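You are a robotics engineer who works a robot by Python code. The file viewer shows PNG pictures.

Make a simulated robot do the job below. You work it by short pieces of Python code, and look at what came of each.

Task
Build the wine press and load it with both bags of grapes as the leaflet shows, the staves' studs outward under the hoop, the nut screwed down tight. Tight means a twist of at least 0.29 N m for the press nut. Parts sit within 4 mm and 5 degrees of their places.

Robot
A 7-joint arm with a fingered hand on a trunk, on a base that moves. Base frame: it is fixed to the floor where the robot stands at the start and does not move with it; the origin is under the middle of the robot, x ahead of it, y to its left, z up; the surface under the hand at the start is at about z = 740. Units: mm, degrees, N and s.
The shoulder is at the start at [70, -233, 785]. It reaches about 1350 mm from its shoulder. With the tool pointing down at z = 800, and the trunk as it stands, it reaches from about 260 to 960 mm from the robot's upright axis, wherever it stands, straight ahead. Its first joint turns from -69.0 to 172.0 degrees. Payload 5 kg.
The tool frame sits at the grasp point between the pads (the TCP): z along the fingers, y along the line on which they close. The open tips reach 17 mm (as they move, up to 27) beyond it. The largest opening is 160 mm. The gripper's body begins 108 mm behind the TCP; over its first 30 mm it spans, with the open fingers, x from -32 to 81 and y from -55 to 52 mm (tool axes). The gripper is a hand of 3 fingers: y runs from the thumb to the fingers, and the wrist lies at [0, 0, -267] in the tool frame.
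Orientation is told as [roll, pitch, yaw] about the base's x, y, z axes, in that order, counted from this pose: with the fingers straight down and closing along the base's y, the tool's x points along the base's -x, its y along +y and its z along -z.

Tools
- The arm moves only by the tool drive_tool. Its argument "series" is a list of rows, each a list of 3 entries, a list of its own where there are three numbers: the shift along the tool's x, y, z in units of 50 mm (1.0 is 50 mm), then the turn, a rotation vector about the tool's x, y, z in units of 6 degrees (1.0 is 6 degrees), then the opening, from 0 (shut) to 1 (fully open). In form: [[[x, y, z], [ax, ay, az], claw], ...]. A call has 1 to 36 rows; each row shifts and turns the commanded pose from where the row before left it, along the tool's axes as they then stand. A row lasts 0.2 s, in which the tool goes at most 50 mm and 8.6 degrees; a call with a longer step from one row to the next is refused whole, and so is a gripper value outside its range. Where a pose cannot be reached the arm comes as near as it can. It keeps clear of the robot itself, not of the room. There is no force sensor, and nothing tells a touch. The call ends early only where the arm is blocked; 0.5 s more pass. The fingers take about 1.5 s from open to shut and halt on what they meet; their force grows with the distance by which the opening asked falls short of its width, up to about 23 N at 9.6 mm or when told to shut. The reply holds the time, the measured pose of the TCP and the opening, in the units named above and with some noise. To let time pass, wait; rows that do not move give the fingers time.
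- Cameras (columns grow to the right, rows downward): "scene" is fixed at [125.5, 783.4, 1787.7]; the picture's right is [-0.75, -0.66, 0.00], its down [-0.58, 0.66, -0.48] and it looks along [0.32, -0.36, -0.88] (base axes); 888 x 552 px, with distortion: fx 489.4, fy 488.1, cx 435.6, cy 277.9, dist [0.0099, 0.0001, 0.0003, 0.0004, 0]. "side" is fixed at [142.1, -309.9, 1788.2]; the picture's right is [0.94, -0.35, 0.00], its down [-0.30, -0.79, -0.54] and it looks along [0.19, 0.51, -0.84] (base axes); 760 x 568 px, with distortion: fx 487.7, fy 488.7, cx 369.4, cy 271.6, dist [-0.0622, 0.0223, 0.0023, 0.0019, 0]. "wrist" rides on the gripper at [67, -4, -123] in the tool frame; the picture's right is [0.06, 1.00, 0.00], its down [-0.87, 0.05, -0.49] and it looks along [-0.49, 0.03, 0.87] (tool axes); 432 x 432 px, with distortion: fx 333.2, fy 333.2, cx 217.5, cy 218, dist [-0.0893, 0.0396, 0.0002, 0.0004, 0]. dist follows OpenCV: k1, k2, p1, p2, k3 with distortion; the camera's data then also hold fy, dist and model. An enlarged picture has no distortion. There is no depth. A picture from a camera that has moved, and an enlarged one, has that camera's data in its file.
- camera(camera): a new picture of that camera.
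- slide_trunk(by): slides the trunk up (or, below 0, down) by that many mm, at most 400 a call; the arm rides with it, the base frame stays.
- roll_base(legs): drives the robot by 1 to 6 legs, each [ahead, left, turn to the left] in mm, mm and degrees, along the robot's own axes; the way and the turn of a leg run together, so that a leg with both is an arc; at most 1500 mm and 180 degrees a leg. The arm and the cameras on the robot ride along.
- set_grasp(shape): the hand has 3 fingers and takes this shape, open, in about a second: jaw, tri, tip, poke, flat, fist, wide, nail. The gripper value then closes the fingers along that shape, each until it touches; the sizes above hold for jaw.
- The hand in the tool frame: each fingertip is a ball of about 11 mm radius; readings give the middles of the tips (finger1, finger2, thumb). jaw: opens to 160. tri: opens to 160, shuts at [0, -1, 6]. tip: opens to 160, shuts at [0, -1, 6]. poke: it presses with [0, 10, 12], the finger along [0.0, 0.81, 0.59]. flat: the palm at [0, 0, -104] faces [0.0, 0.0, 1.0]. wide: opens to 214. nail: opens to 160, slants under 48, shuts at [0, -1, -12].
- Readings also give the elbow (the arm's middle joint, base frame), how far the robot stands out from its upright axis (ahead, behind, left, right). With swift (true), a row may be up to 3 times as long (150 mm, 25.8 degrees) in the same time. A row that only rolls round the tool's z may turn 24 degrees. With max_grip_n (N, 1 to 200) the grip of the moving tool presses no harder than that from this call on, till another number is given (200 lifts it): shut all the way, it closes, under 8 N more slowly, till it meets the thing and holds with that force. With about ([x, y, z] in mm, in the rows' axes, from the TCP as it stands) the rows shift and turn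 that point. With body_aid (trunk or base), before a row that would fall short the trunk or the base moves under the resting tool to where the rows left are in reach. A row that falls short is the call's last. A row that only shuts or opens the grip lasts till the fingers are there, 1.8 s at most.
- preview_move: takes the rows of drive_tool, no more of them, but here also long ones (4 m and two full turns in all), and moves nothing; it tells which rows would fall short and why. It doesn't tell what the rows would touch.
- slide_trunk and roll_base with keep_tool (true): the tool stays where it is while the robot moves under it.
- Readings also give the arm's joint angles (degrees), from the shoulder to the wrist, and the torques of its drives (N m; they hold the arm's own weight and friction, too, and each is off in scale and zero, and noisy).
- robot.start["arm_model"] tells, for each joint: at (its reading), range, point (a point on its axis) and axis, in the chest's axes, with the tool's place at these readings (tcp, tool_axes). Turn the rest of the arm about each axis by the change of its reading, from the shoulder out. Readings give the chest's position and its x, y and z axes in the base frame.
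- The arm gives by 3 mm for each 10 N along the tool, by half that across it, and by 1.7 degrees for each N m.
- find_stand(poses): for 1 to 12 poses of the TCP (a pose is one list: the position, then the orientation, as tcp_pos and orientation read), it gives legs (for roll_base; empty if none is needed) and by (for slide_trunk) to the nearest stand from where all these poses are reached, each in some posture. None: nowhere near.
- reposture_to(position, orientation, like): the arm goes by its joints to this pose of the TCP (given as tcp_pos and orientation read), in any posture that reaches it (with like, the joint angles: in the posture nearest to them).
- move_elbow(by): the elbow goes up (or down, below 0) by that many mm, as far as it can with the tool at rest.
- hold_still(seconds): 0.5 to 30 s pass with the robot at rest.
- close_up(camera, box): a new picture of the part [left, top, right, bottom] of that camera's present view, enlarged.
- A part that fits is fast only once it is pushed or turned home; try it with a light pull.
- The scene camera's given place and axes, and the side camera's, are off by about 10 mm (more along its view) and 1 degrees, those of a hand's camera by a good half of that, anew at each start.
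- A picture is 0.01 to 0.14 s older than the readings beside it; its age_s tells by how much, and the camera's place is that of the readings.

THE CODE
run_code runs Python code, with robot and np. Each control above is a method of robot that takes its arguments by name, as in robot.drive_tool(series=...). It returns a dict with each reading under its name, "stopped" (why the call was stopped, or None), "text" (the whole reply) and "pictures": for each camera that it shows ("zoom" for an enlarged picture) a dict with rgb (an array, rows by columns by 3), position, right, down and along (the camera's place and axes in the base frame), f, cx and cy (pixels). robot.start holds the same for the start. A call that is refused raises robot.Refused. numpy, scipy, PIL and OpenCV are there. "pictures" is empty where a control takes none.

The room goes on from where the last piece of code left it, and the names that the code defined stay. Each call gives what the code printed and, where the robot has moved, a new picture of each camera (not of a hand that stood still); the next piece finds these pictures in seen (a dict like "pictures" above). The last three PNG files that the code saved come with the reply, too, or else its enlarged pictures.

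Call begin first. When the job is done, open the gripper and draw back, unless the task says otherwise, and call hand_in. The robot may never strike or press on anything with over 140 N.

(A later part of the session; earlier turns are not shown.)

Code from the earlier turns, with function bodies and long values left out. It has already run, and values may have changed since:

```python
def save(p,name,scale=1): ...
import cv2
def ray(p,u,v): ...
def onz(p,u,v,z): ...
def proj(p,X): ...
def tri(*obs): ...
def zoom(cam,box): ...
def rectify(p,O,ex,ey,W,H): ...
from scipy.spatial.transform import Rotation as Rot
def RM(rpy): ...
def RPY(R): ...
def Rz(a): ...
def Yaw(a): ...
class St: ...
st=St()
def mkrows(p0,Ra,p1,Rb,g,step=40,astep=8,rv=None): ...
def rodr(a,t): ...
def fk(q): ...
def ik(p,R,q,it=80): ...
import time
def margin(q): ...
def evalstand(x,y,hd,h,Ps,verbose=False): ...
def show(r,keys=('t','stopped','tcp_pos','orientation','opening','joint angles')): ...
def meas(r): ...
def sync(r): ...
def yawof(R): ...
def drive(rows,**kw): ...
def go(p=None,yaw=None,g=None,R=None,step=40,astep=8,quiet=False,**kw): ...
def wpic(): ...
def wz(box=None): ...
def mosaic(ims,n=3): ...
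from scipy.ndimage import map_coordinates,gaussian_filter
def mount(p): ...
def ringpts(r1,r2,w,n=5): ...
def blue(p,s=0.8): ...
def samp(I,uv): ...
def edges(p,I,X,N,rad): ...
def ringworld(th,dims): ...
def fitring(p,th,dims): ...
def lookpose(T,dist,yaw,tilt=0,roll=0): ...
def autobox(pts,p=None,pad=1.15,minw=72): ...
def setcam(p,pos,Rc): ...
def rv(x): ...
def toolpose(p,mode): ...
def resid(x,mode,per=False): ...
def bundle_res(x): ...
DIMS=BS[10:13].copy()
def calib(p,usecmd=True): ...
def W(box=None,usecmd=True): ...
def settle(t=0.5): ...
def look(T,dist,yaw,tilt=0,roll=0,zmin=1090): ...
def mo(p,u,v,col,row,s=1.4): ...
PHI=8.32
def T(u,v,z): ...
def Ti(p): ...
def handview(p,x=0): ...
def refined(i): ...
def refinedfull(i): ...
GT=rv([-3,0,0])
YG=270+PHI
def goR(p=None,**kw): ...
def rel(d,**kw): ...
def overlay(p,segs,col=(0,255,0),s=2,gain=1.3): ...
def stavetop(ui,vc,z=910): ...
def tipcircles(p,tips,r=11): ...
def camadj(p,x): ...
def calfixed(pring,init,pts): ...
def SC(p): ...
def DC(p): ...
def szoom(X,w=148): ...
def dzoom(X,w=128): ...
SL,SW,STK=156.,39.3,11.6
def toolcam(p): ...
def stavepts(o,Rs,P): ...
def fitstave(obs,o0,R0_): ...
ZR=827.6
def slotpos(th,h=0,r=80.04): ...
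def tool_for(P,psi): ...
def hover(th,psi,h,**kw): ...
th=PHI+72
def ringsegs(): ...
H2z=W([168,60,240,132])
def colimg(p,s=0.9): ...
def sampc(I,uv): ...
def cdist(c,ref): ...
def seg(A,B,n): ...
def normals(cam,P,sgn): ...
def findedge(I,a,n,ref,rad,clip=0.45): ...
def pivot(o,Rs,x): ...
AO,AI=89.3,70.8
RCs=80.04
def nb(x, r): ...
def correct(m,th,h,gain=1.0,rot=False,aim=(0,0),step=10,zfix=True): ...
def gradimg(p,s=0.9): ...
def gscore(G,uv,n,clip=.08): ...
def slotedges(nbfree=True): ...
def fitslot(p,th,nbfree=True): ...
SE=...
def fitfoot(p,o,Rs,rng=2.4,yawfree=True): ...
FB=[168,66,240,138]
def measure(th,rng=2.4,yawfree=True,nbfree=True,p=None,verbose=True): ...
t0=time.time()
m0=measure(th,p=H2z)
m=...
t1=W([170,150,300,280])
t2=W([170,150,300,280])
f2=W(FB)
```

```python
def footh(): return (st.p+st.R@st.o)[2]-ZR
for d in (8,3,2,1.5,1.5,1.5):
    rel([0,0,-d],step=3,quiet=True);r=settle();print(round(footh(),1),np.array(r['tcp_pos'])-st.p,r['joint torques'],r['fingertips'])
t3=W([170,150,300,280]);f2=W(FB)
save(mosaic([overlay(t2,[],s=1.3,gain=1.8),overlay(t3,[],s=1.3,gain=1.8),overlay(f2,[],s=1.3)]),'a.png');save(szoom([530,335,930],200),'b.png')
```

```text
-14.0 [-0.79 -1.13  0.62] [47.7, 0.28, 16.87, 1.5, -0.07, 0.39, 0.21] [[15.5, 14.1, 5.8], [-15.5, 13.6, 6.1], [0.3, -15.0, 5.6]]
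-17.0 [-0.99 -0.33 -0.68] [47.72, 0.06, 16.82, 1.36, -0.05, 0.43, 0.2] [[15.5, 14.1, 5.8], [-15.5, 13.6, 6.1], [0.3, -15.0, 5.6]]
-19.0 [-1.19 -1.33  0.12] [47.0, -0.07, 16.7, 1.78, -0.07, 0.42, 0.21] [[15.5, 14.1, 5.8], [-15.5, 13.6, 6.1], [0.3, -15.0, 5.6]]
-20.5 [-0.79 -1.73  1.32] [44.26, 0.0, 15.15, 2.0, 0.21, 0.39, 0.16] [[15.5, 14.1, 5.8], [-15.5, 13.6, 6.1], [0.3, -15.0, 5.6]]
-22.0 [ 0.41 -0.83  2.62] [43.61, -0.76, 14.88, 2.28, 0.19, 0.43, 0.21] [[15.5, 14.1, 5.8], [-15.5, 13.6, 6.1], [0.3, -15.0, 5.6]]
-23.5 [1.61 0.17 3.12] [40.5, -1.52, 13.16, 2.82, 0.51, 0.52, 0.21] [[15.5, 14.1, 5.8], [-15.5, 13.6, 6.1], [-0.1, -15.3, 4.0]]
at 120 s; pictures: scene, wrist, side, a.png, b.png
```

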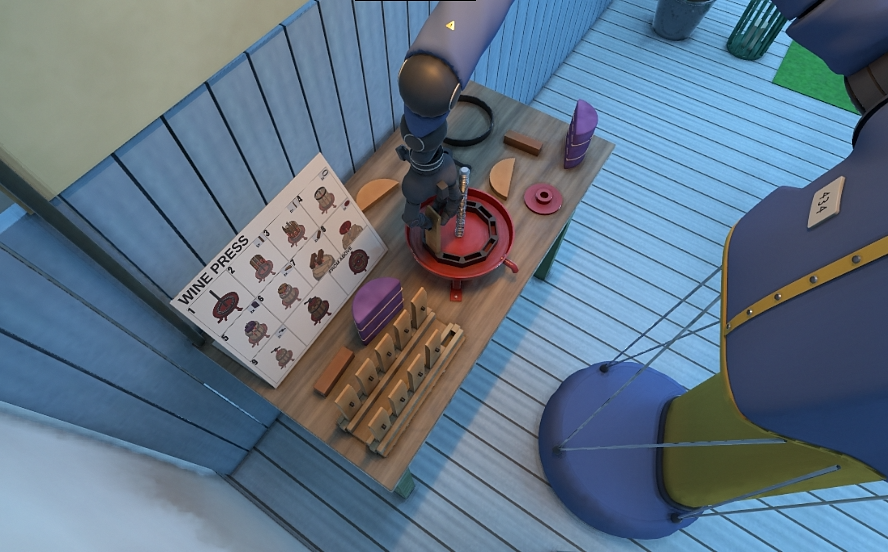

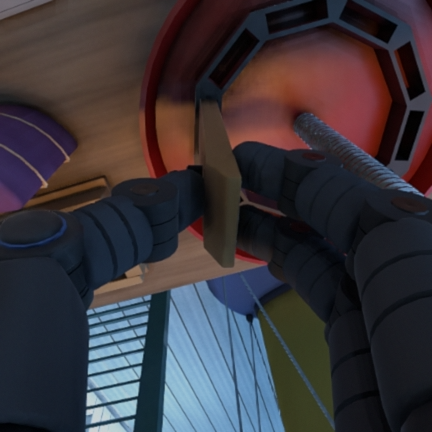

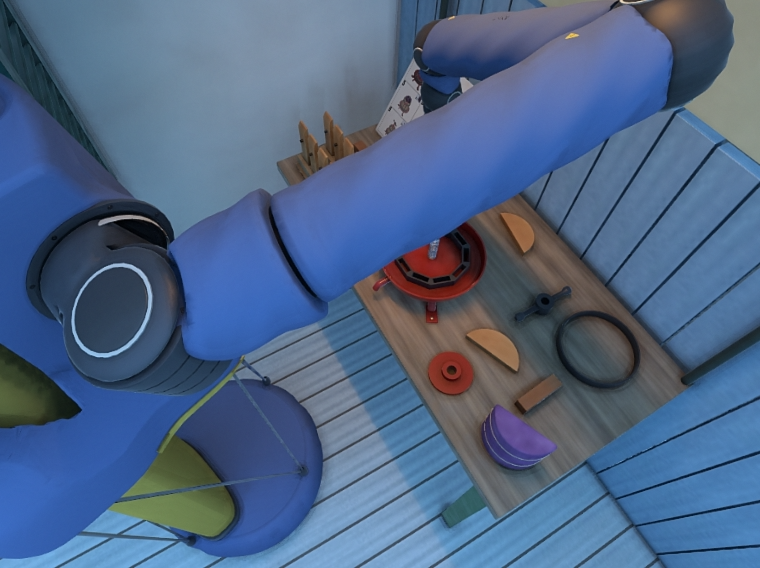

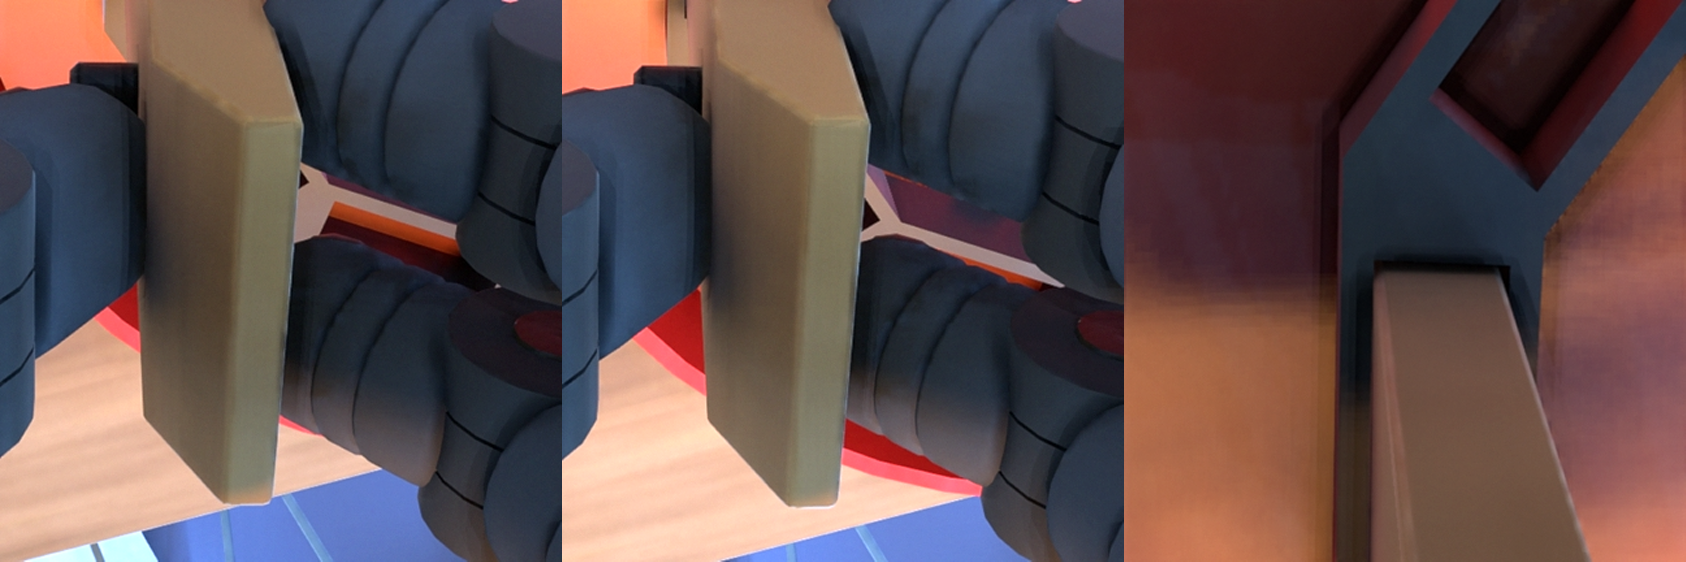

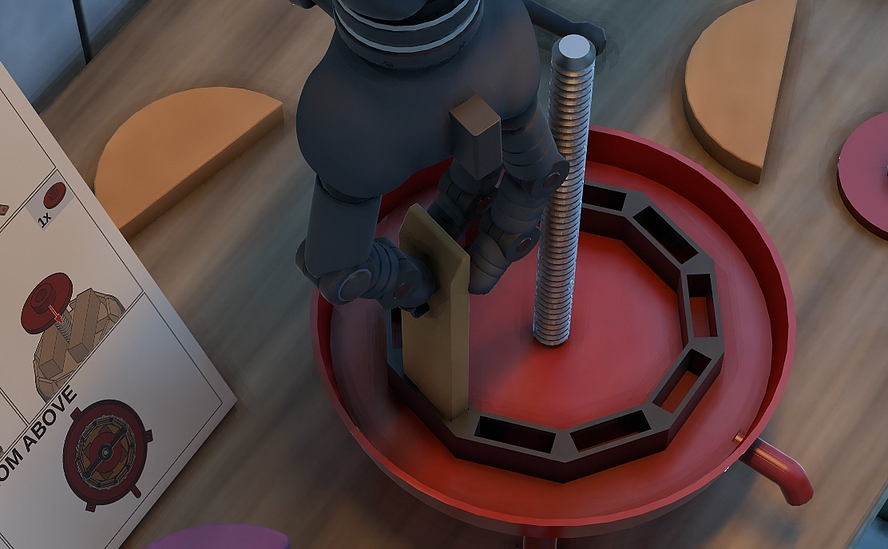

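```python
rel([0,0,3],quiet=True)
r=goR(g=0.15);r=settle();print(r['opening'],r['joint torques'],r['fingertips'])
rel([0,0,45],step=12);rel([0,0,110]);settle()
save(szoom([530,335,900],170),'b.png')
def force(r,r0):
    q=np.array(r['joint angles']);pp,RR,P,A=fk(q);Jv=np.cross(A,pp-P)/1000
    Cx=np.array(r['chest axes']);dt=np.array(r['joint torques'])-np.array(r0['joint torques'])
    F=-np.linalg.lstsq(Jv,dt,rcond=None)[0];return Cx@F
print(force(dict(r,**{'joint torques':[40.5, -1.52, 13.16, 2.82, 0.51, 0.52, 0.21]}),dict(r,**{'joint torques':[47.72, 0.06, 16.82, 1.36, -0.05, 0.43, 0.2]})))
```

```text
go [531.39 341.43 944.78] 170.3 err [-1.49 -0.93 -0.38] [-0.11  0.05  0.01] open 22.8 q [ 110   24 -126  110  -62   10  -64]
22.9 [47.28, 0.08, 16.66, 1.6, -0.1, 0.33, 0.22] [[15.3, 22.3, 6.2], [-15.0, 22.7, 7.0], [-0.2, -24.1, 5.1]]
go [531.39 341.43 989.78] 170.3 err [-1.19 -0.83 -1.28] [-0.21  0.07 -0.09] open 22.9 q [ 114   25 -125  111  -63   13  -63]
go [ 531.39  341.43 1099.78] 170.3 err [-0.09  0.57  0.02] [0.09 0.02 0.01] open 22.9 q [ 122   26 -122  111  -67   22  -64]
[-0.08 -1.45 11.37]
at 125 s; pictures: scene, wrist, side, b.png
```

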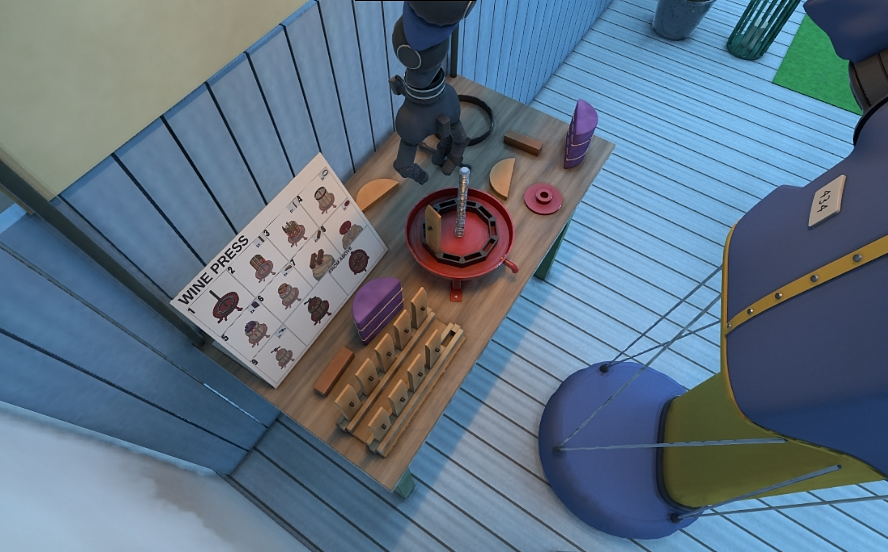

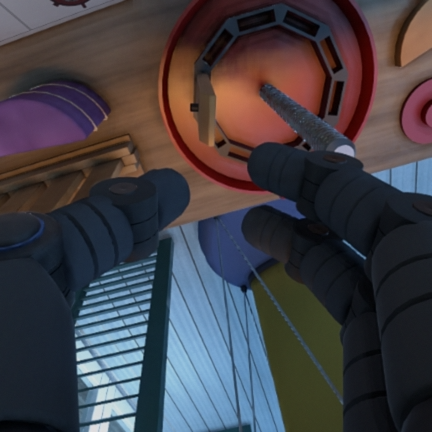

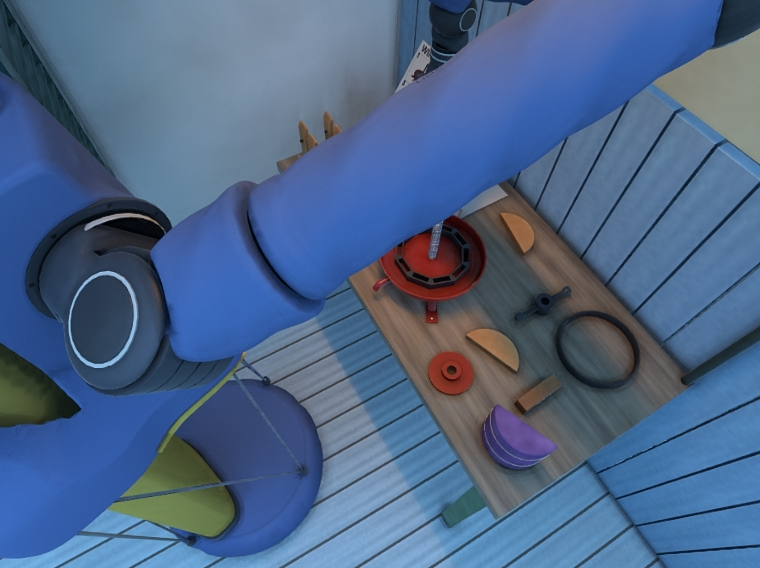

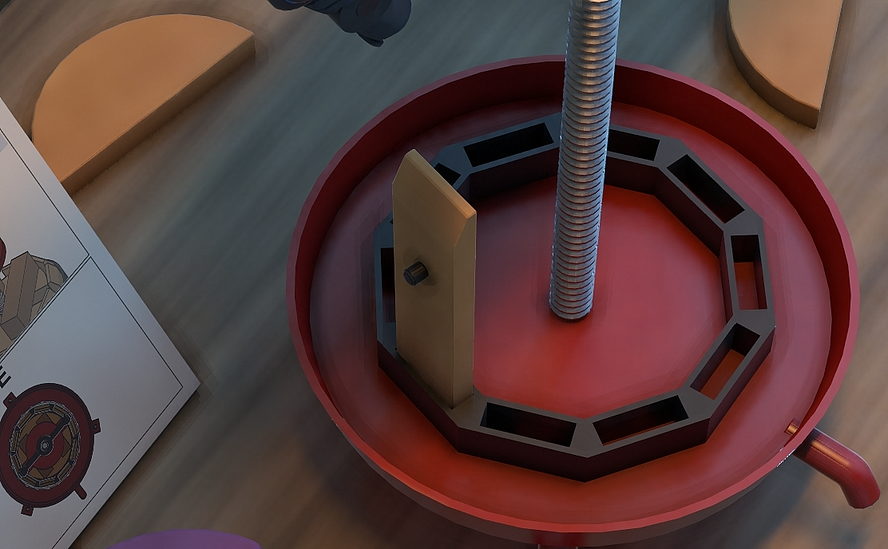

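```python
ZT=1200
def pick_stave(row,k):
    u=(440.4,515.2)[row]-4.4;v=412.8+60*k
    go(T(u,v,max(st.p[2],1120)),YG,R=Yaw(YG)@GT,g=0.2,step=45,astep=8.4,quiet=True)
    goR(T(u,v,935),quiet=True);r0=settle()
    pic=W()
    goR(T(u,v,891),step=15,quiet=True);r=settle();F=force(r,r0)
    if np.linalg.norm(F)>6: raise RuntimeError(f'touch on the way down {F}')
    goR(g=0.0,max_grip_n=15,quiet=True);r=settle();print('grip',r['opening'],r['fingertips'],'F',force(r,r0))
    if not 5<r['opening']<10: raise RuntimeError('odd grip')
    rel([0,0,36],step=9,quiet=True);goR([st.p[0],st.p[1],ZT],quiet=True)
    st.o,st.Rs=np.array([0.3,-9.4,137.3]),rv([3.85,-0.2,-0.6])
    return overlay(pic,[stavetop(u+4.4,v)],s=1.5)
def align(th,psi,nbfree=True,n=7):
    hover(th,psi,ZT-137-ZR,quiet=True,step=45,astep=8.4)
    p,R=tool_for(slotpos(th,25,81),psi);go(p,psi,R=R,step=35,quiet=True);settle()
    m=measure(th,rng=3.6,nbfree=nbfree);st.o,st.Rs=m['o'],m['Rs'];ims=[m['im']]
    if min(m['q'][0])<.5: st.ims=ims;raise RuntimeError('weak foot fit')
    correct(m,th,8,rot=True)
    m=measure(th,rng=.9,nbfree=nbfree);st.o,st.Rs=m['o'],m['Rs'];correct(m,th,3.5,rot=True)
    m=centre(th,nbfree,n);st.ims=ims+[m['im']];return m
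def centre(th,nbfree=True,n=7,rng=.9):
    for i in range(n):
        m=measure(th,rng=rng,nbfree=nbfree);st.o,st.Rs=m['o'],m['Rs']
        if abs(m['foot'][0])<.3 and abs(m['foot'][1])<.22 and abs(m['rot'][2])<.6: m['ok']=True;return m
        correct(m,th,3.5,gain=.8,rot=abs(m['rot'][2])>.5)
    m['ok']=False;return m
def insert():
    r0=st.last
    for h in (-2,-6,-12,-17):
        rel([0,0,h-footh()],step=2,quiet=True);r=settle();F=force(r,r0);print(' h',h,'F',F,end=';')
        if F[2]>3.5: print('blocked');return False
    for i in range(6):
        rel([0,0,-1.3],quiet=True);r=settle();F=force(r,r0)
        if F[2]>3: break
    print(' floor at',round(footh(),1),F);return True
def release():
    goR(g=0.15,quiet=True);settle();rel([0,0,45],step=12,quiet=True);goR([st.p[0],st.p[1],1120],quiet=True)
im0=pick_stave(0,1)
th=PHI+36;m=align(th,th+90)
save(mosaic([im0]+st.ims),'a.png')
```

```text
grip 8.1 [[15.0, 12.0, 6.3], [-14.7, 12.5, 5.6], [0.4, -15.7, 4.2]] F [ 0.82 -0.41 -0.06]
foot [  2.28   0.15 -24.72] rot [-0.25  0.18  0.04] | hand [  0.19  -9.08 137.32] [ 3.71 -0.24 -0.7 ] [0.99, 0.61, 0.92] | ring [0.21 0.14] [0.86, 0.74, 0.85, 0.65, 0.69, 0.37, 0.83, 0.68]
foot [-1.81 -0.74 -8.74] rot [ 0.27 -0.35 -0.13] | hand [  0.22  -9.08 137.32] [ 3.71 -0.23 -0.8 ] [1.0, 0.73, 0.93] | ring [-0.49 -0.98] [0.98, 0.76, 0.61, 0.6, 0.54, 0.44, 0.91, 0.43]
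foot [ 0.35  0.02 -4.62] rot [-0.3   0.09 -0.07] | hand [  0.14  -9.08 137.32] [ 3.71 -0.27 -0.75] [1.0, 0.69, 0.95] | ring [ 0.42 -0.63] [0.92, 0.72, 0.84, 0.66, 0.66, 0.42, 0.96, 0.61]
foot [ 0.76  1.04 -4.28] rot [-0.54  0.43 -0.17] | hand [  0.95  -8.53 137.36] [ 3.47  0.09 -0.86] [1.0, 0.69, 0.96] | ring [-0.42 -0.42] [0.96, 0.69, 0.84, 0.67, 0.63, 0.35, 0.95, 0.6]
foot [ 1.33 -0.46 -4.07] rot [-0.62  1.32 -1.14] | hand [  2.87  -8.46 137.34] [ 3.42  0.96 -1.84] [0.99, 0.83, 0.95] | ring [0.91 0.35] [0.95, 0.73, 0.71, 0.64, 0.69, 0.43, 0.96, 0.4]
foot [-0.9   0.45 -5.19] rot [ 0.15 -0.77  1.06] | hand [  1.26  -8.35 137.37] [ 3.39  0.23 -0.91] [1.0, 0.71, 0.96] | ring [0.56 0.28] [0.98, 0.83, 0.54, 0.76, 0.69, 0.4, 0.96, 0.4]
foot [-0.97 -0.06 -4.46] rot [-0.32 -0.28  0.49] | hand [  0.48  -7.57 137.41] [ 3.05 -0.13 -0.55] [0.99, 0.71, 0.99] | ring [-0.35 -0.21] [0.89, 0.76, 0.73, 0.66, 0.62, 0.46, 0.94, 0.55]
foot [-1.01 -0.06 -4.42] rot [-0.23 -0.38  0.25] | hand [  0.27  -7.75 137.4 ] [ 3.13 -0.21 -0.8 ] [1.0, 0.74, 0.96] | ring [-0.14 -0.14] [0.98, 0.77, 0.74, 0.63, 0.66, 0.37, 0.93, 0.57]
foot [-0.87  0.06 -4.52] rot [-0.18 -0.75  0.23] | hand [ -0.55  -7.84 137.39] [ 3.17 -0.57 -0.74] [1.0, 0.72, 0.97] | ring [ 0.28 -0.84] [0.89, 0.85, 0.87, 0.63, 0.44, 0.45, 0.91, 0.58]
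at 155 s; pictures: scene, wrist, side, a.png
```

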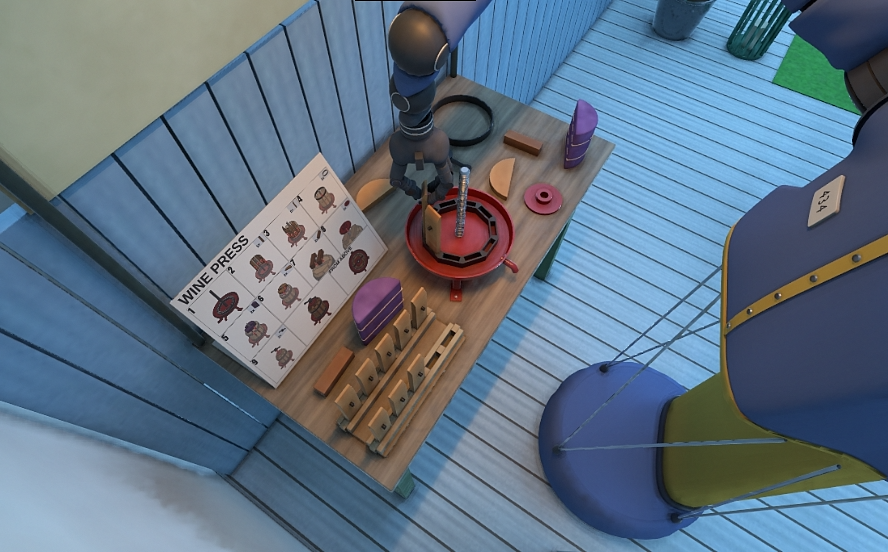

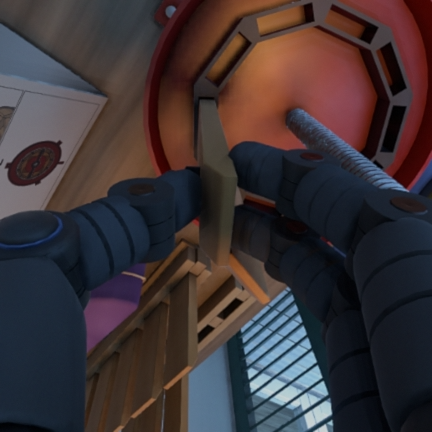

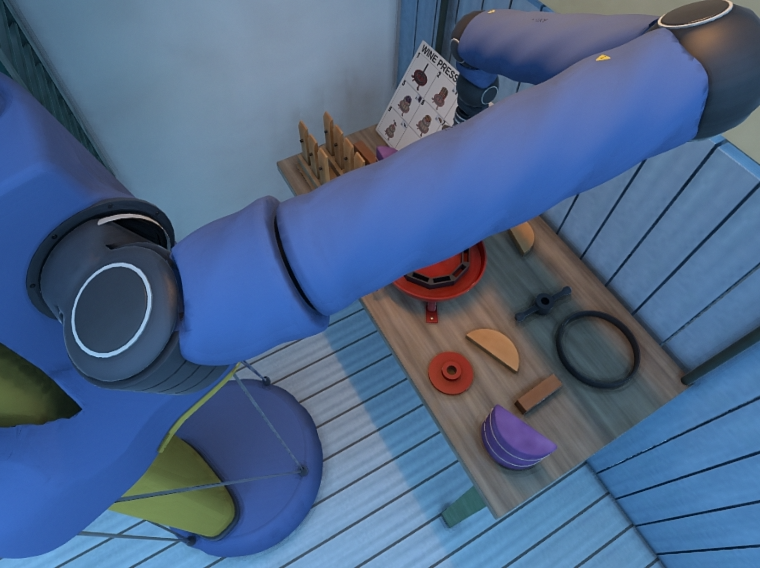

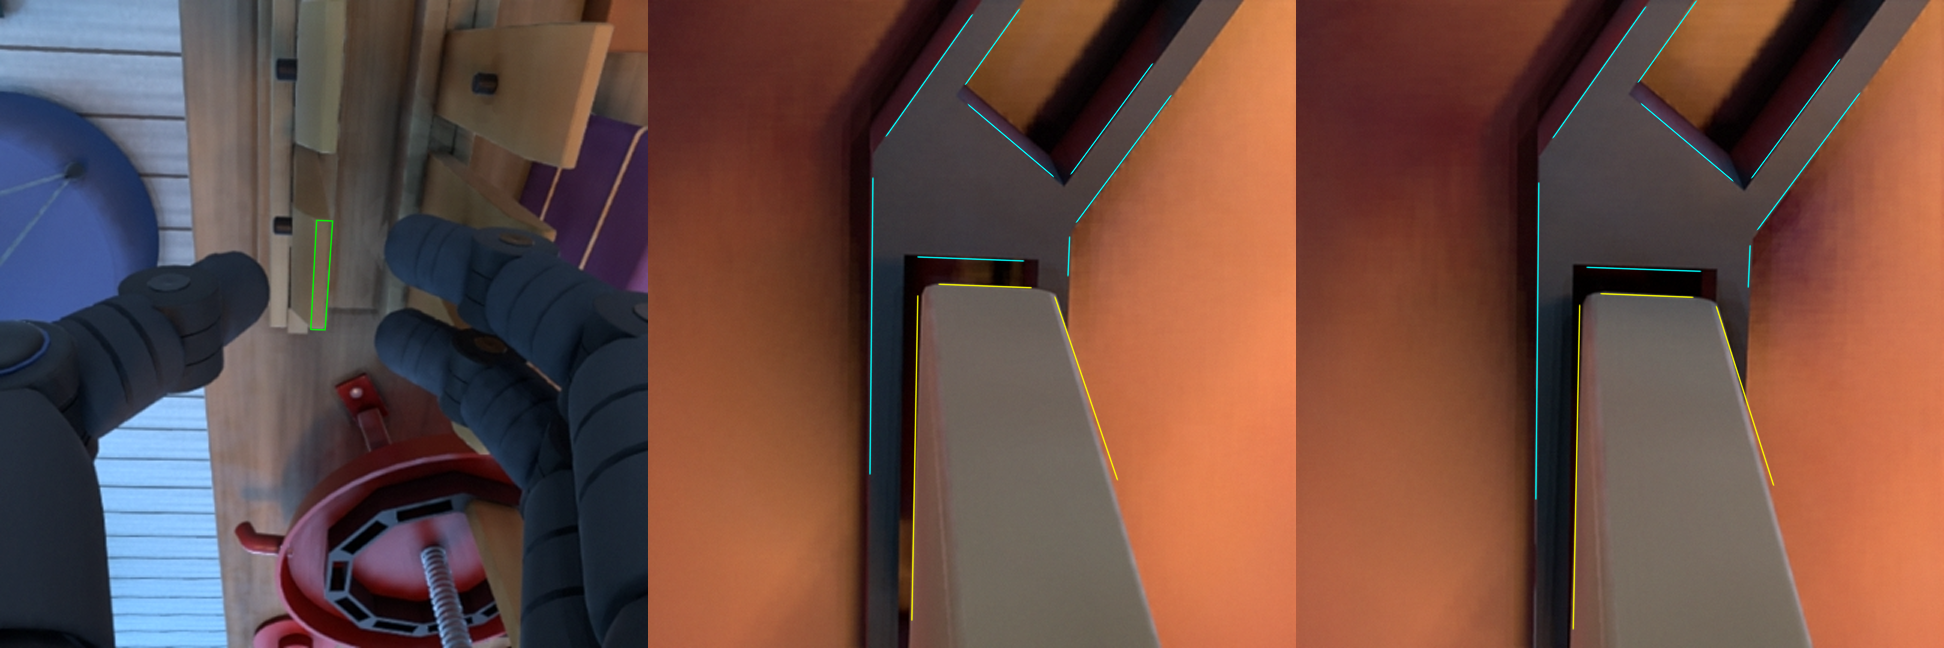

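```python
r0=settle();a=szoom([575,315,890],170);w1=W([170,150,300,280]);f1=W(FB)
rel([0,0,5],step=2);r=settle();print(force(r0,r),r0['joint torques'],r['joint torques'],r0['fingertips'],r['fingertips'])
m=measure(th,rng=1.5);w2=W([170,150,300,280])
save(a,'a.png');save(mosaic([overlay(w1,[],s=1.3,gain=1.8),overlay(w2,[],s=1.3,gain=1.8),m['im']]),'b.png')
```

```text
go [577.2  315.43 973.71] 134.3 err [1.2  0.57 0.59] [-0.12 -0.11 -0.25] open 8.1 q [ 112   29 -126  106  -63   14  -34]
[0.41 0.59 1.07] [46.73, -1.67, 16.96, 1.02, -0.08, 0.34, 0.21] [47.58, -2.3, 17.6, 0.85, -0.03, 0.42, 0.2] [[15.0, 12.0, 6.3], [-14.7, 12.5, 5.6], [0.4, -15.7, 4.2]] [[15.0, 12.0, 6.3], [-14.7, 12.5, 5.6], [0.4, -15.7, 4.2]]
foot [ 2.06 -0.76 -8.2 ] rot [0.05 0.05 0.14] | hand [  1.04  -8.26 137.37] [ 3.35  0.13 -0.86] [1.0, 0.76, 0.93] | ring [ 0.28 -0.7 ] [0.94, 0.75, 0.8, 0.68, 0.68, 0.37, 0.94, 0.63]
at 156 s; pictures: scene, wrist, side, a.png, b.png
```

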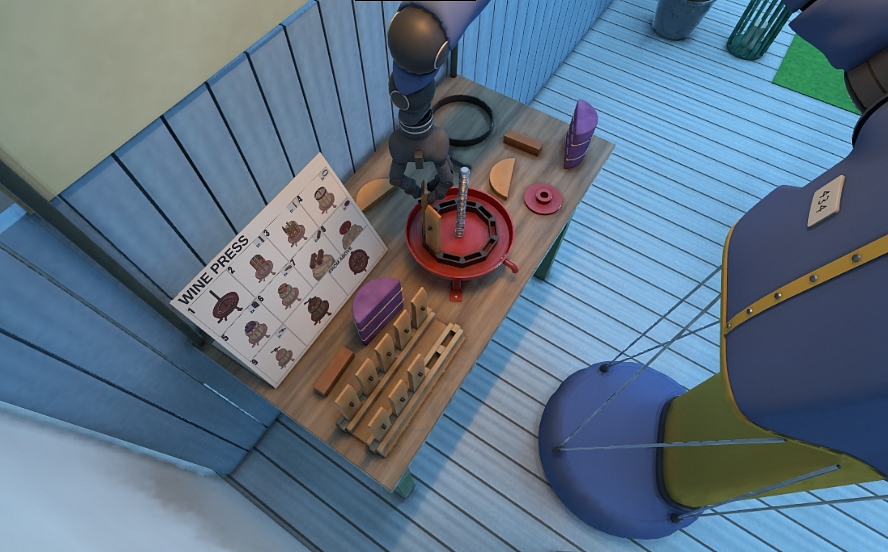

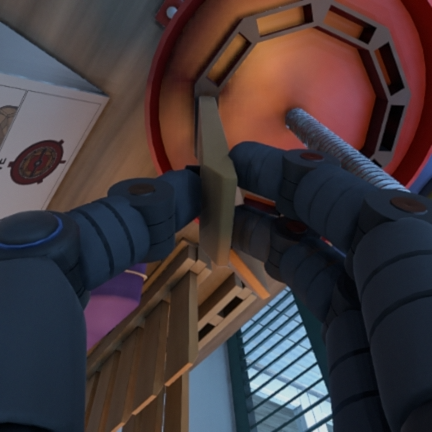

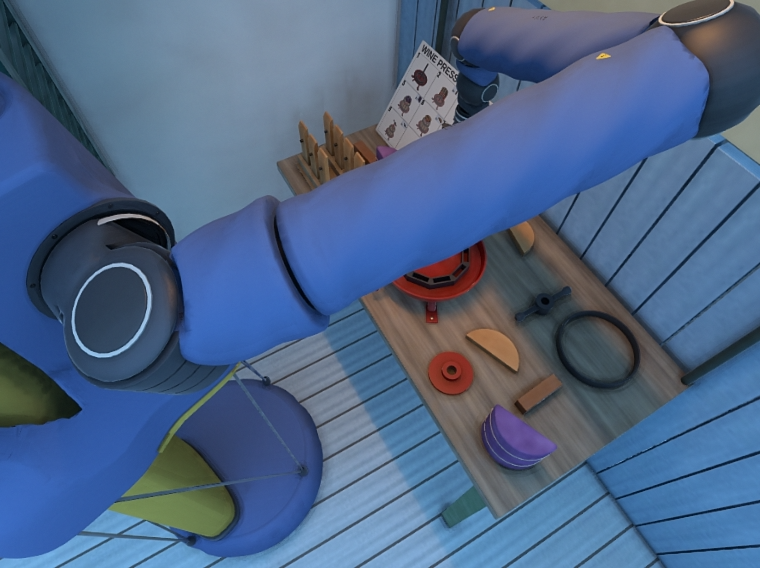

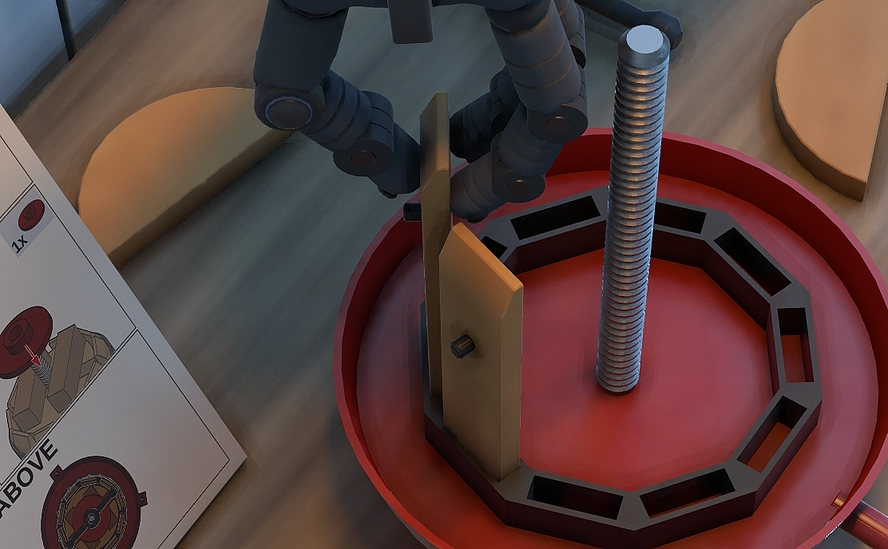

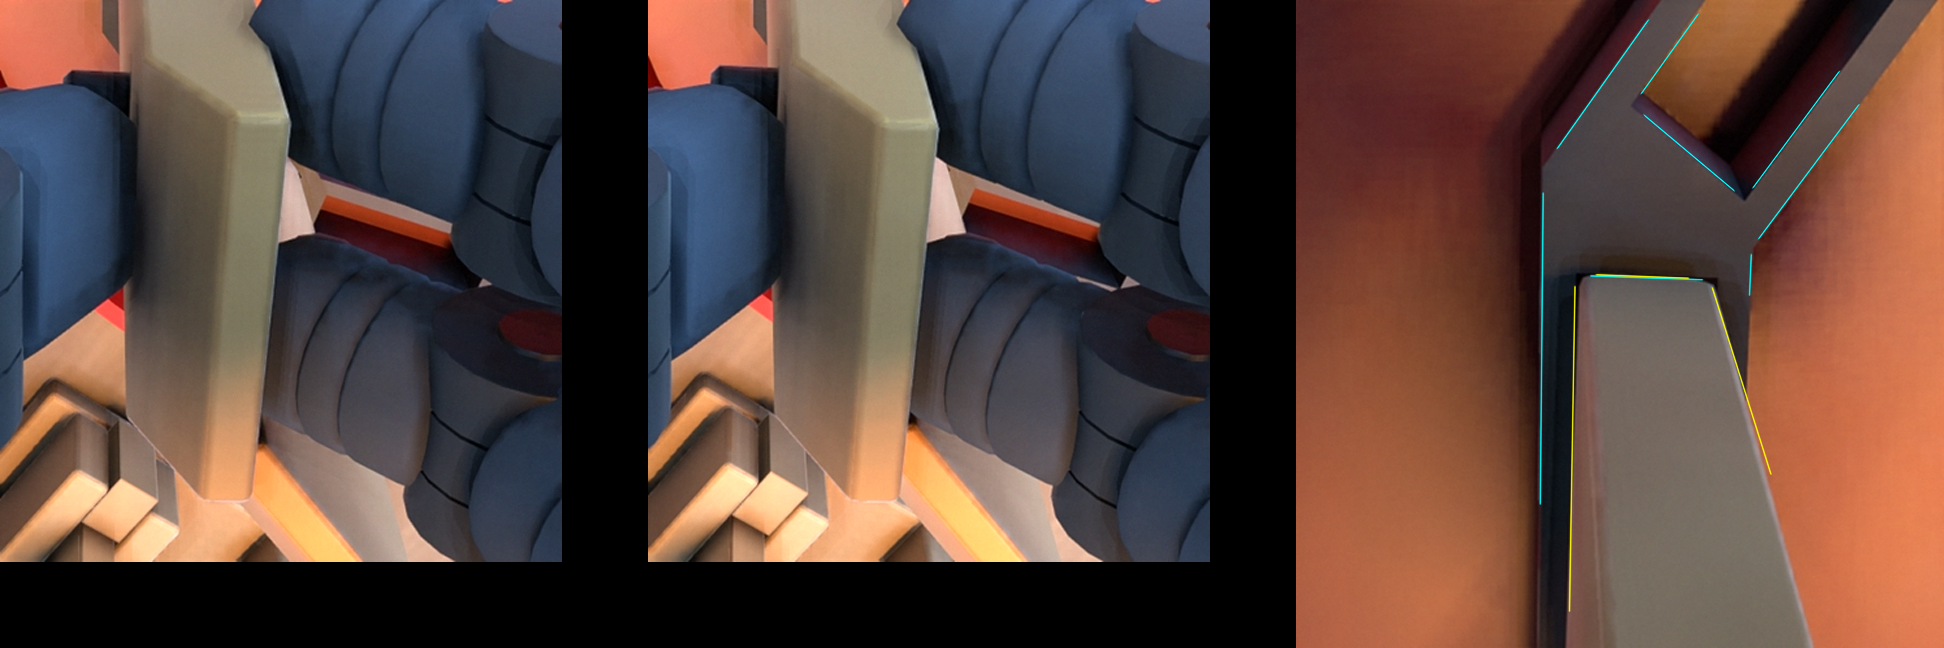

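```python
HC=7.;AIM=(0.35,0.)
def centre(th,nbfree=True,n=7,rng=.9):
    for i in range(n):
        m=measure(th,rng=rng,nbfree=nbfree);st.o,st.Rs=m['o'],m['Rs']
        if abs(m['foot'][0]-AIM[0])<.3 and abs(m['foot'][1]-AIM[1])<.22 and abs(m['rot'][2])<.6 and abs(footh()-HC)<.5: m['ok']=True;return m
        correct(m,th,HC,gain=.8,rot=abs(m['rot'][2])>.5,aim=AIM)
    m['ok']=False;return m
def align(th,psi,nbfree=True,n=8):
    hover(th,psi,ZT-137-ZR,quiet=True,step=45,astep=8.4)
    p,R=tool_for(slotpos(th,25,81),psi);go(p,psi,R=R,step=35,quiet=True);settle()
    m=measure(th,rng=3.6,nbfree=nbfree);st.o,st.Rs=m['o'],m['Rs'];ims=[m['im']]
    if min(m['q'][0])<.5: st.ims=ims;raise RuntimeError('weak foot fit')
    correct(m,th,HC,rot=True,gain=.6,aim=AIM)
    m=centre(th,nbfree,n);st.ims=ims+[m['im']];return m
def insert():
    r0=st.last
    for h in (1.5,-2,-8,-16):
        rel([0,0,h-footh()],step=2,quiet=True);r=settle();F=force(r,r0);print(' h',h,'F',F,end=';')
        if F[2]>3.5: print('blocked');return False
    for i in range(7):
        rel([0,0,-1.3],quiet=True);r=settle();F=force(r,r0)
        if F[2]>3: break
    print(' floor at',round(footh(),1),F);return True
st.o,st.Rs=m['o'],m['Rs']
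m=centre(th);ok=m['ok'] and insert();print(ok)
save(mosaic([m['im'],overlay(W(FB),[],s=1.5)],2),'a.png')
```

```text
foot [ 2.05 -0.76 -8.2 ] rot [0.05 0.04 0.04] | hand [  1.02  -8.26 137.37] [ 3.35  0.12 -0.96] [1.0, 0.78, 0.91] | ring [ 0.28 -0.7 ] [0.94, 0.74, 0.81, 0.68, 0.65, 0.37, 0.94, 0.63]
foot [ 0.79  1.21 -7.44] rot [ 0.05 -0.01  0.24] | hand [  0.96  -8.25 137.37] [ 3.35  0.09 -0.76] [1.0, 0.69, 0.96] | ring [ 0.14 -0.77] [0.94, 0.84, 0.77, 0.67, 0.61, 0.41, 0.94, 0.53]
foot [ 0.78  1.17 -7.44] rot [ 0.08 -0.01  0.44] | hand [  0.94  -8.3  137.37] [ 3.37  0.08 -0.56] [0.99, 0.66, 0.98] | ring [ 0.07 -0.98] [0.92, 0.86, 0.8, 0.64, 0.55, 0.42, 0.92, 0.55]
foot [ 0.15 -0.55 -6.6 ] rot [ 0.02 -0.02  0.05] | hand [  0.93  -8.26 137.37] [ 3.35  0.08 -0.96] [0.98, 0.75, 0.93] | ring [ 0.35 -0.35] [0.95, 0.77, 0.72, 0.67, 0.65, 0.38, 0.94, 0.55]
foot [ 0.35 -0.65 -6.52] rot [ 0.03  0.1  -0.06] | hand [  1.19  -8.3  137.37] [ 3.37  0.2  -1.06] [1.0, 0.79, 0.95] | ring [ 0.42 -0.28] [0.98, 0.72, 0.75, 0.63, 0.65, 0.35, 0.91, 0.57]
foot [-0.64 -0.46 -7.13] rot [ 0.08 -0.04  0.5 ] | hand [  0.82  -8.34 137.37] [ 3.39  0.02 -0.46] [0.99, 0.68, 0.99] | ring [ 1.05 -0.21] [0.98, 0.84, 0.75, 0.57, 0.47, 0.43, 0.88, 0.46]
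foot [ 0.43 -0.18 -7.25] rot [ 0.03 -0.1  -0.22] | hand [  0.83  -8.34 137.37] [ 3.39  0.03 -0.71] [1.0, 0.73, 0.96] | ring [ 0.49 -0.  ] [0.95, 0.78, 0.81, 0.68, 0.67, 0.34, 0.95, 0.51]
 h 1.5 F [ 0.14  0.62 -1.28]; h -2 F [ 0.1   0.1  -0.23]; h -8 F [ 0.36  0.07 -1.56]; h -16 F [ 0.6   0.06 -1.51]; floor at -19.9 [ 0.18 -0.07  5.26]
True
at 171 s; pictures: scene, wrist, side, a.png
```

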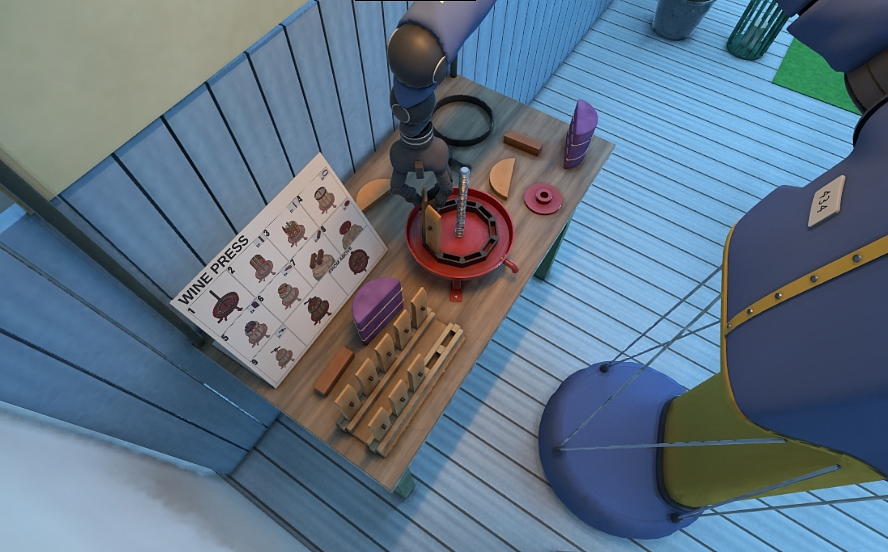

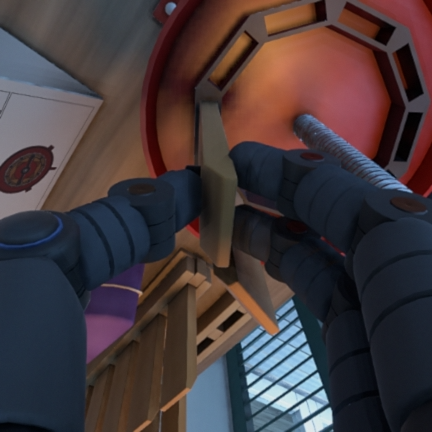

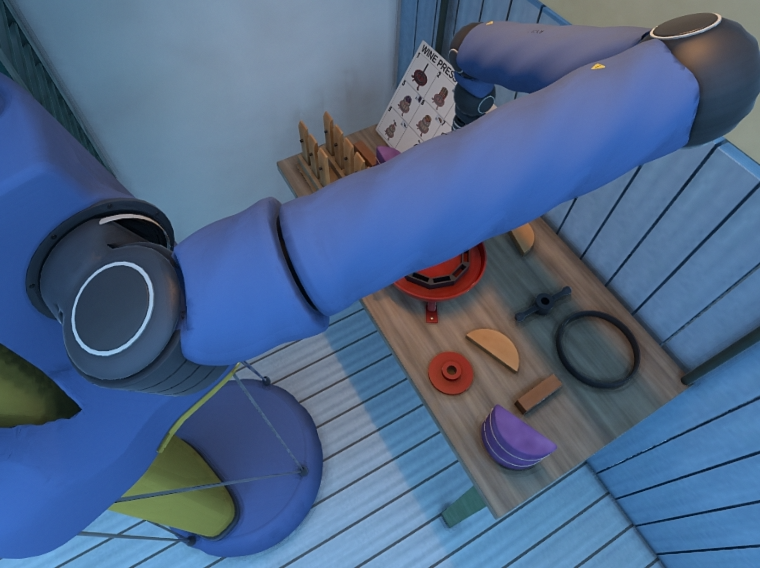

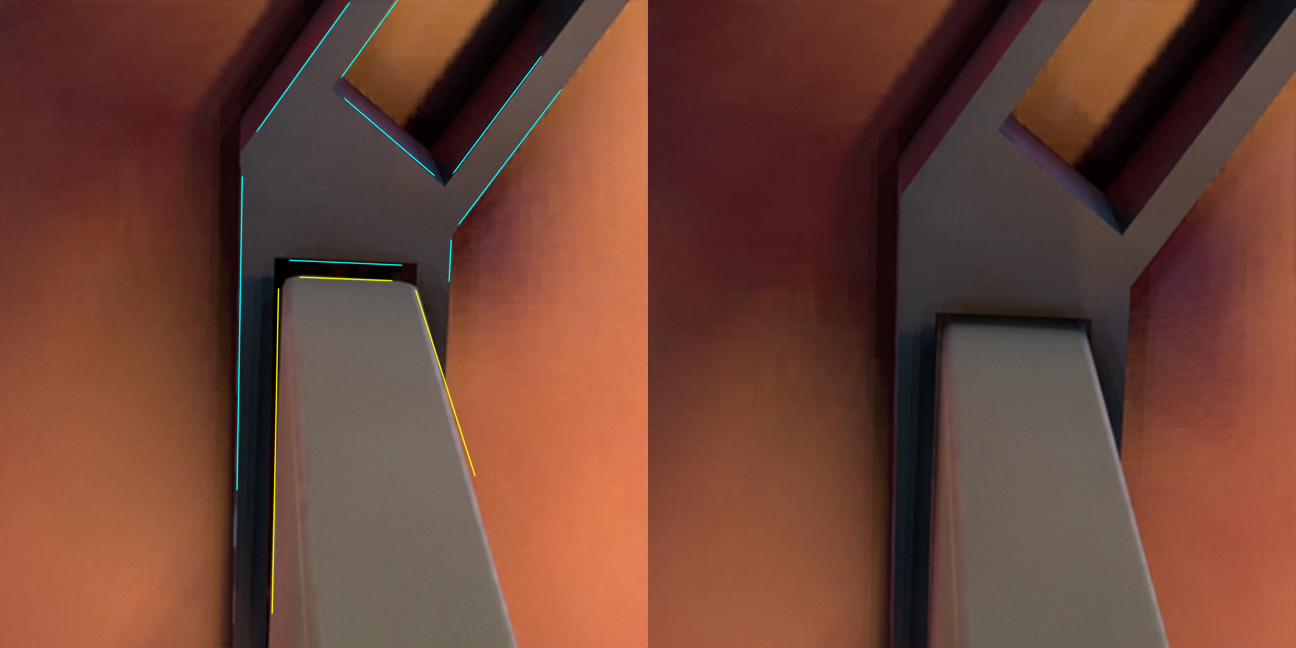

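```python
def do_stave(row,k,th,psi,nbfree=True):
    print('== stave',row,k,'slot',round(th))
    im0=pick_stave(row,k);m=align(th,psi,nbfree)
    for attempt in range(3):
        if not m['ok']: m=centre(th,nbfree,6)
        if m['ok'] and insert(): break
        rel([0,0,HC-footh()],step=3,quiet=True);settle();m=centre(th,nbfree,8,rng=2.4)
    else: raise RuntimeError('not inserted')
    last=overlay(W(FB),[],s=1.5);release()
    return [cv2.resize(i,(400,400),interpolation=cv2.INTER_AREA) for i in (im0,st.ims[0],m['im'],last)]
release()
out=[]
try:
    out+=do_stave(0,2,PHI,PHI+90)
    out+=do_stave(0,3,PHI-36,PHI+54)
finally:
    if out: save(mosaic(out,4),'a.png')
```

```text
== stave 0 2 slot 8
grip 8.4 [[15.0, 14.3, 6.0], [-14.9, 13.1, 5.4], [0.1, -15.0, 4.6]] F [ 0.37  0.42 -0.56]
foot [ -0.13  -1.34 -23.95] rot [-0.62  0.09  0.96] | hand [  0.36  -7.95 137.39] [ 3.21 -0.2   0.15] [0.99, 0.91, 0.94] | ring [0.35 0.56] [0.77, 0.82, 0.73, 0.66, 0.49, 0.67, 0.79, 0.4]
foot [ 1.1   0.54 -6.14] rot [-0.09  0.01  0.15] | hand [  0.19  -7.81 137.4 ] [ 3.15 -0.28  0.2 ] [1.0, 0.94, 0.98] | ring [-0.91 -0.21] [0.96, 0.76, 0.78, 0.55, 0.36, 0.61, 0.7, 0.63]
foot [ 1.58  0.47 -6.67] rot [-0.08  0.04  0.26] | hand [  0.19  -7.86 137.39] [ 3.17 -0.27  0.25] [1.0, 0.93, 0.98] | ring [-0.14 -0.21] [0.96, 0.77, 0.74, 0.66, 0.42, 0.62, 0.87, 0.61]
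foot [ 0.17  0.67 -6.5 ] rot [-0.08  0.07  0.25] | hand [  0.15  -7.86 137.39] [ 3.17 -0.29  0.3 ] [1.0, 0.93, 0.99] | ring [ 0.35 -0.56] [0.97, 0.84, 0.84, 0.61, 0.56, 0.53, 0.8, 0.64]
foot [ 0.05  1.44 -6.51] rot [-0.44  0.02  0.  ] | hand [  0.03  -7.03 137.44] [ 2.81 -0.34  0.06] [1.0, 0.9, 0.98] | ring [ 0.35 -0.7 ] [0.95, 0.82, 0.82, 0.65, 0.58, 0.55, 0.86, 0.62]
foot [ 0.1   1.46 -6.5 ] rot [-0.4   0.07 -0.1 ] | hand [  0.07  -7.03 137.44] [ 2.81 -0.32 -0.04] [1.0, 0.91, 0.97] | ring [ 0.49 -1.05] [0.94, 0.86, 0.83, 0.64, 0.53, 0.58, 0.83, 0.62]
foot [-0.13 -0.3  -6.99] rot [-0.45  0.05 -0.09] | hand [  0.03  -7.03 137.44] [ 2.81 -0.34  0.01] [1.0, 0.92, 0.97] | ring [ 0.98 -0.56] [0.96, 0.69, 0.81, 0.62, 0.53, 0.54, 0.83, 0.56]
foot [-0.05 -0.24 -6.96] rot [-0.45  0.01 -0.03] | hand [  0.03  -7.03 137.44] [ 2.81 -0.34  0.06] [1.0, 0.91, 0.98] | ring [ 0.91 -0.56] [0.87, 0.75, 0.82, 0.59, 0.38, 0.65, 0.78, 0.61]
foot [ 0.87  0.5  -7.52] rot [-0.51 -0.04  0.01] | hand [  0.04  -7.03 137.44] [ 2.81 -0.34  0.11] [1.0, 0.89, 0.99] | ring [ 0.42 -0.35] [0.97, 0.72, 0.75, 0.64, 0.52, 0.56, 0.87, 0.55]
foot [ 0.7  -0.14 -6.39] rot [-0.49 -0.03 -0.08] | hand [  0.03  -6.99 137.44] [ 2.79 -0.34  0.01] [1.0, 0.91, 0.98] | ring [ 0.7  -1.26] [0.88, 0.69, 0.81, 0.64, 0.51, 0.58, 0.85, 0.57]
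foot [-0.25 -0.43 -6.53] rot [-0.48 -0.05 -0.01] | hand [  0.03  -7.03 137.44] [ 2.81 -0.34  0.06] [1.0, 0.92, 0.93] | ring [ 0.07 -0.91] [0.8, 0.77, 0.85, 0.61, 0.4, 0.65, 0.78, 0.54]
foot [ 0.71  0.38 -7.11] rot [-0.42 -0.03 -0.09] | hand [  0.11  -6.99 137.44] [ 2.79 -0.3  -0.04] [1.0, 0.92, 0.97] | ring [ 0.77 -0.49] [0.97, 0.74, 0.8, 0.62, 0.52, 0.54, 0.82, 0.6]
foot [-0.19  0.07 -7.09] rot [-0.48  0.01  0.05] | hand [  0.07  -7.03 137.44] [ 2.81 -0.32  0.01] [1.0, 0.92, 0.97] | ring [ 0.28 -1.05] [0.83, 0.77, 0.81, 0.66, 0.57, 0.59, 0.87, 0.5]
foot [-0.34  0.05 -7.1 ] rot [-0.48 -0.01  0.1 ] | hand [  0.03  -7.03 137.44] [ 2.81 -0.34  0.06] [1.0, 0.91, 0.98] | ring [ 0.42 -1.05] [0.92, 0.77, 0.83, 0.63, 0.57, 0.53, 0.8, 0.51]
foot [ 0.96 -0.52 -8.13] rot [-0.5  -0.06  0.15] | hand [ -0.01  -6.99 137.44] [ 2.79 -0.36  0.11] [0.99, 0.89, 0.97] | ring [ 0.42 -0.  ] [0.93, 0.66, 0.78, 0.62, 0.6, 0.55, 0.81, 0.56]
foot [ 0.55  0.17 -7.28] rot [-0.43 -0.05 -0.02] | hand [  0.03  -6.99 137.44] [ 2.79 -0.34  0.01] [1.0, 0.91, 0.98] | ring [ 0.14 -0.7 ] [0.95, 0.8, 0.84, 0.57, 0.43, 0.57, 0.7, 0.65]
 h 1.5 F [-0.22 -0.23 -0.04]; h -2 F [-0.03 -0.14 -0.39]; h -8 F [ 0.8   0.82 -0.85]; h -16 F [ 1.6   0.05 -2.15]; floor at -21.2 [0.32 0.01 5.34]
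== stave 0 3 slot -28
grip 8.6 [[14.6, 13.9, 5.8], [-14.8, 14.2, 5.7], [-0.1, -15.0, 3.7]] F [ 2.05 -1.49 -2.87]
foot [  2.96  -5.01 -24.3 ] rot [1.27 1.08 1.08] | hand [  2.69 -11.9  137.1 ] [4.95 0.81 0.26] [0.97, 0.97, 1.0] | ring [0.14 0.07] [0.61, 0.25, 0.57, 0.65, 0.63, 0.81, 0.72, 0.48]
foot [ 0.69 -0.79 -6.26] rot [-0.18 -0.02 -0.19] | hand [  2.72 -11.95 137.09] [4.97 0.83 0.16] [1.0, 0.94, 0.99] | ring [ 1.12 -0.77] [0.63, 0.61, 0.5, 0.69, 0.61, 0.7, 0.78, 0.39]
foot [ 0.46 -0.09 -6.71] rot [-0.15 -0.12  0.03] | hand [  2.71 -12.03 137.08] [5.01 0.82 0.37] [1.0, 0.94, 1.0] | ring [ 0.21 -0.14] [0.78, 0.55, 0.54, 0.63, 0.61, 0.63, 0.65, 0.42]
 h 1.5 F [ 0.1  -0.2  -0.78]; h -2 F [ 1.05  0.38 -1.54]; h -8 F [ 0.13 -0.1  -0.72]; h -16 F [ 0.81  0.49 -1.51]; floor at -21.2 [1.96 1.06 4.93]
at 267 s; pictures: scene, wrist, side, a.png
```

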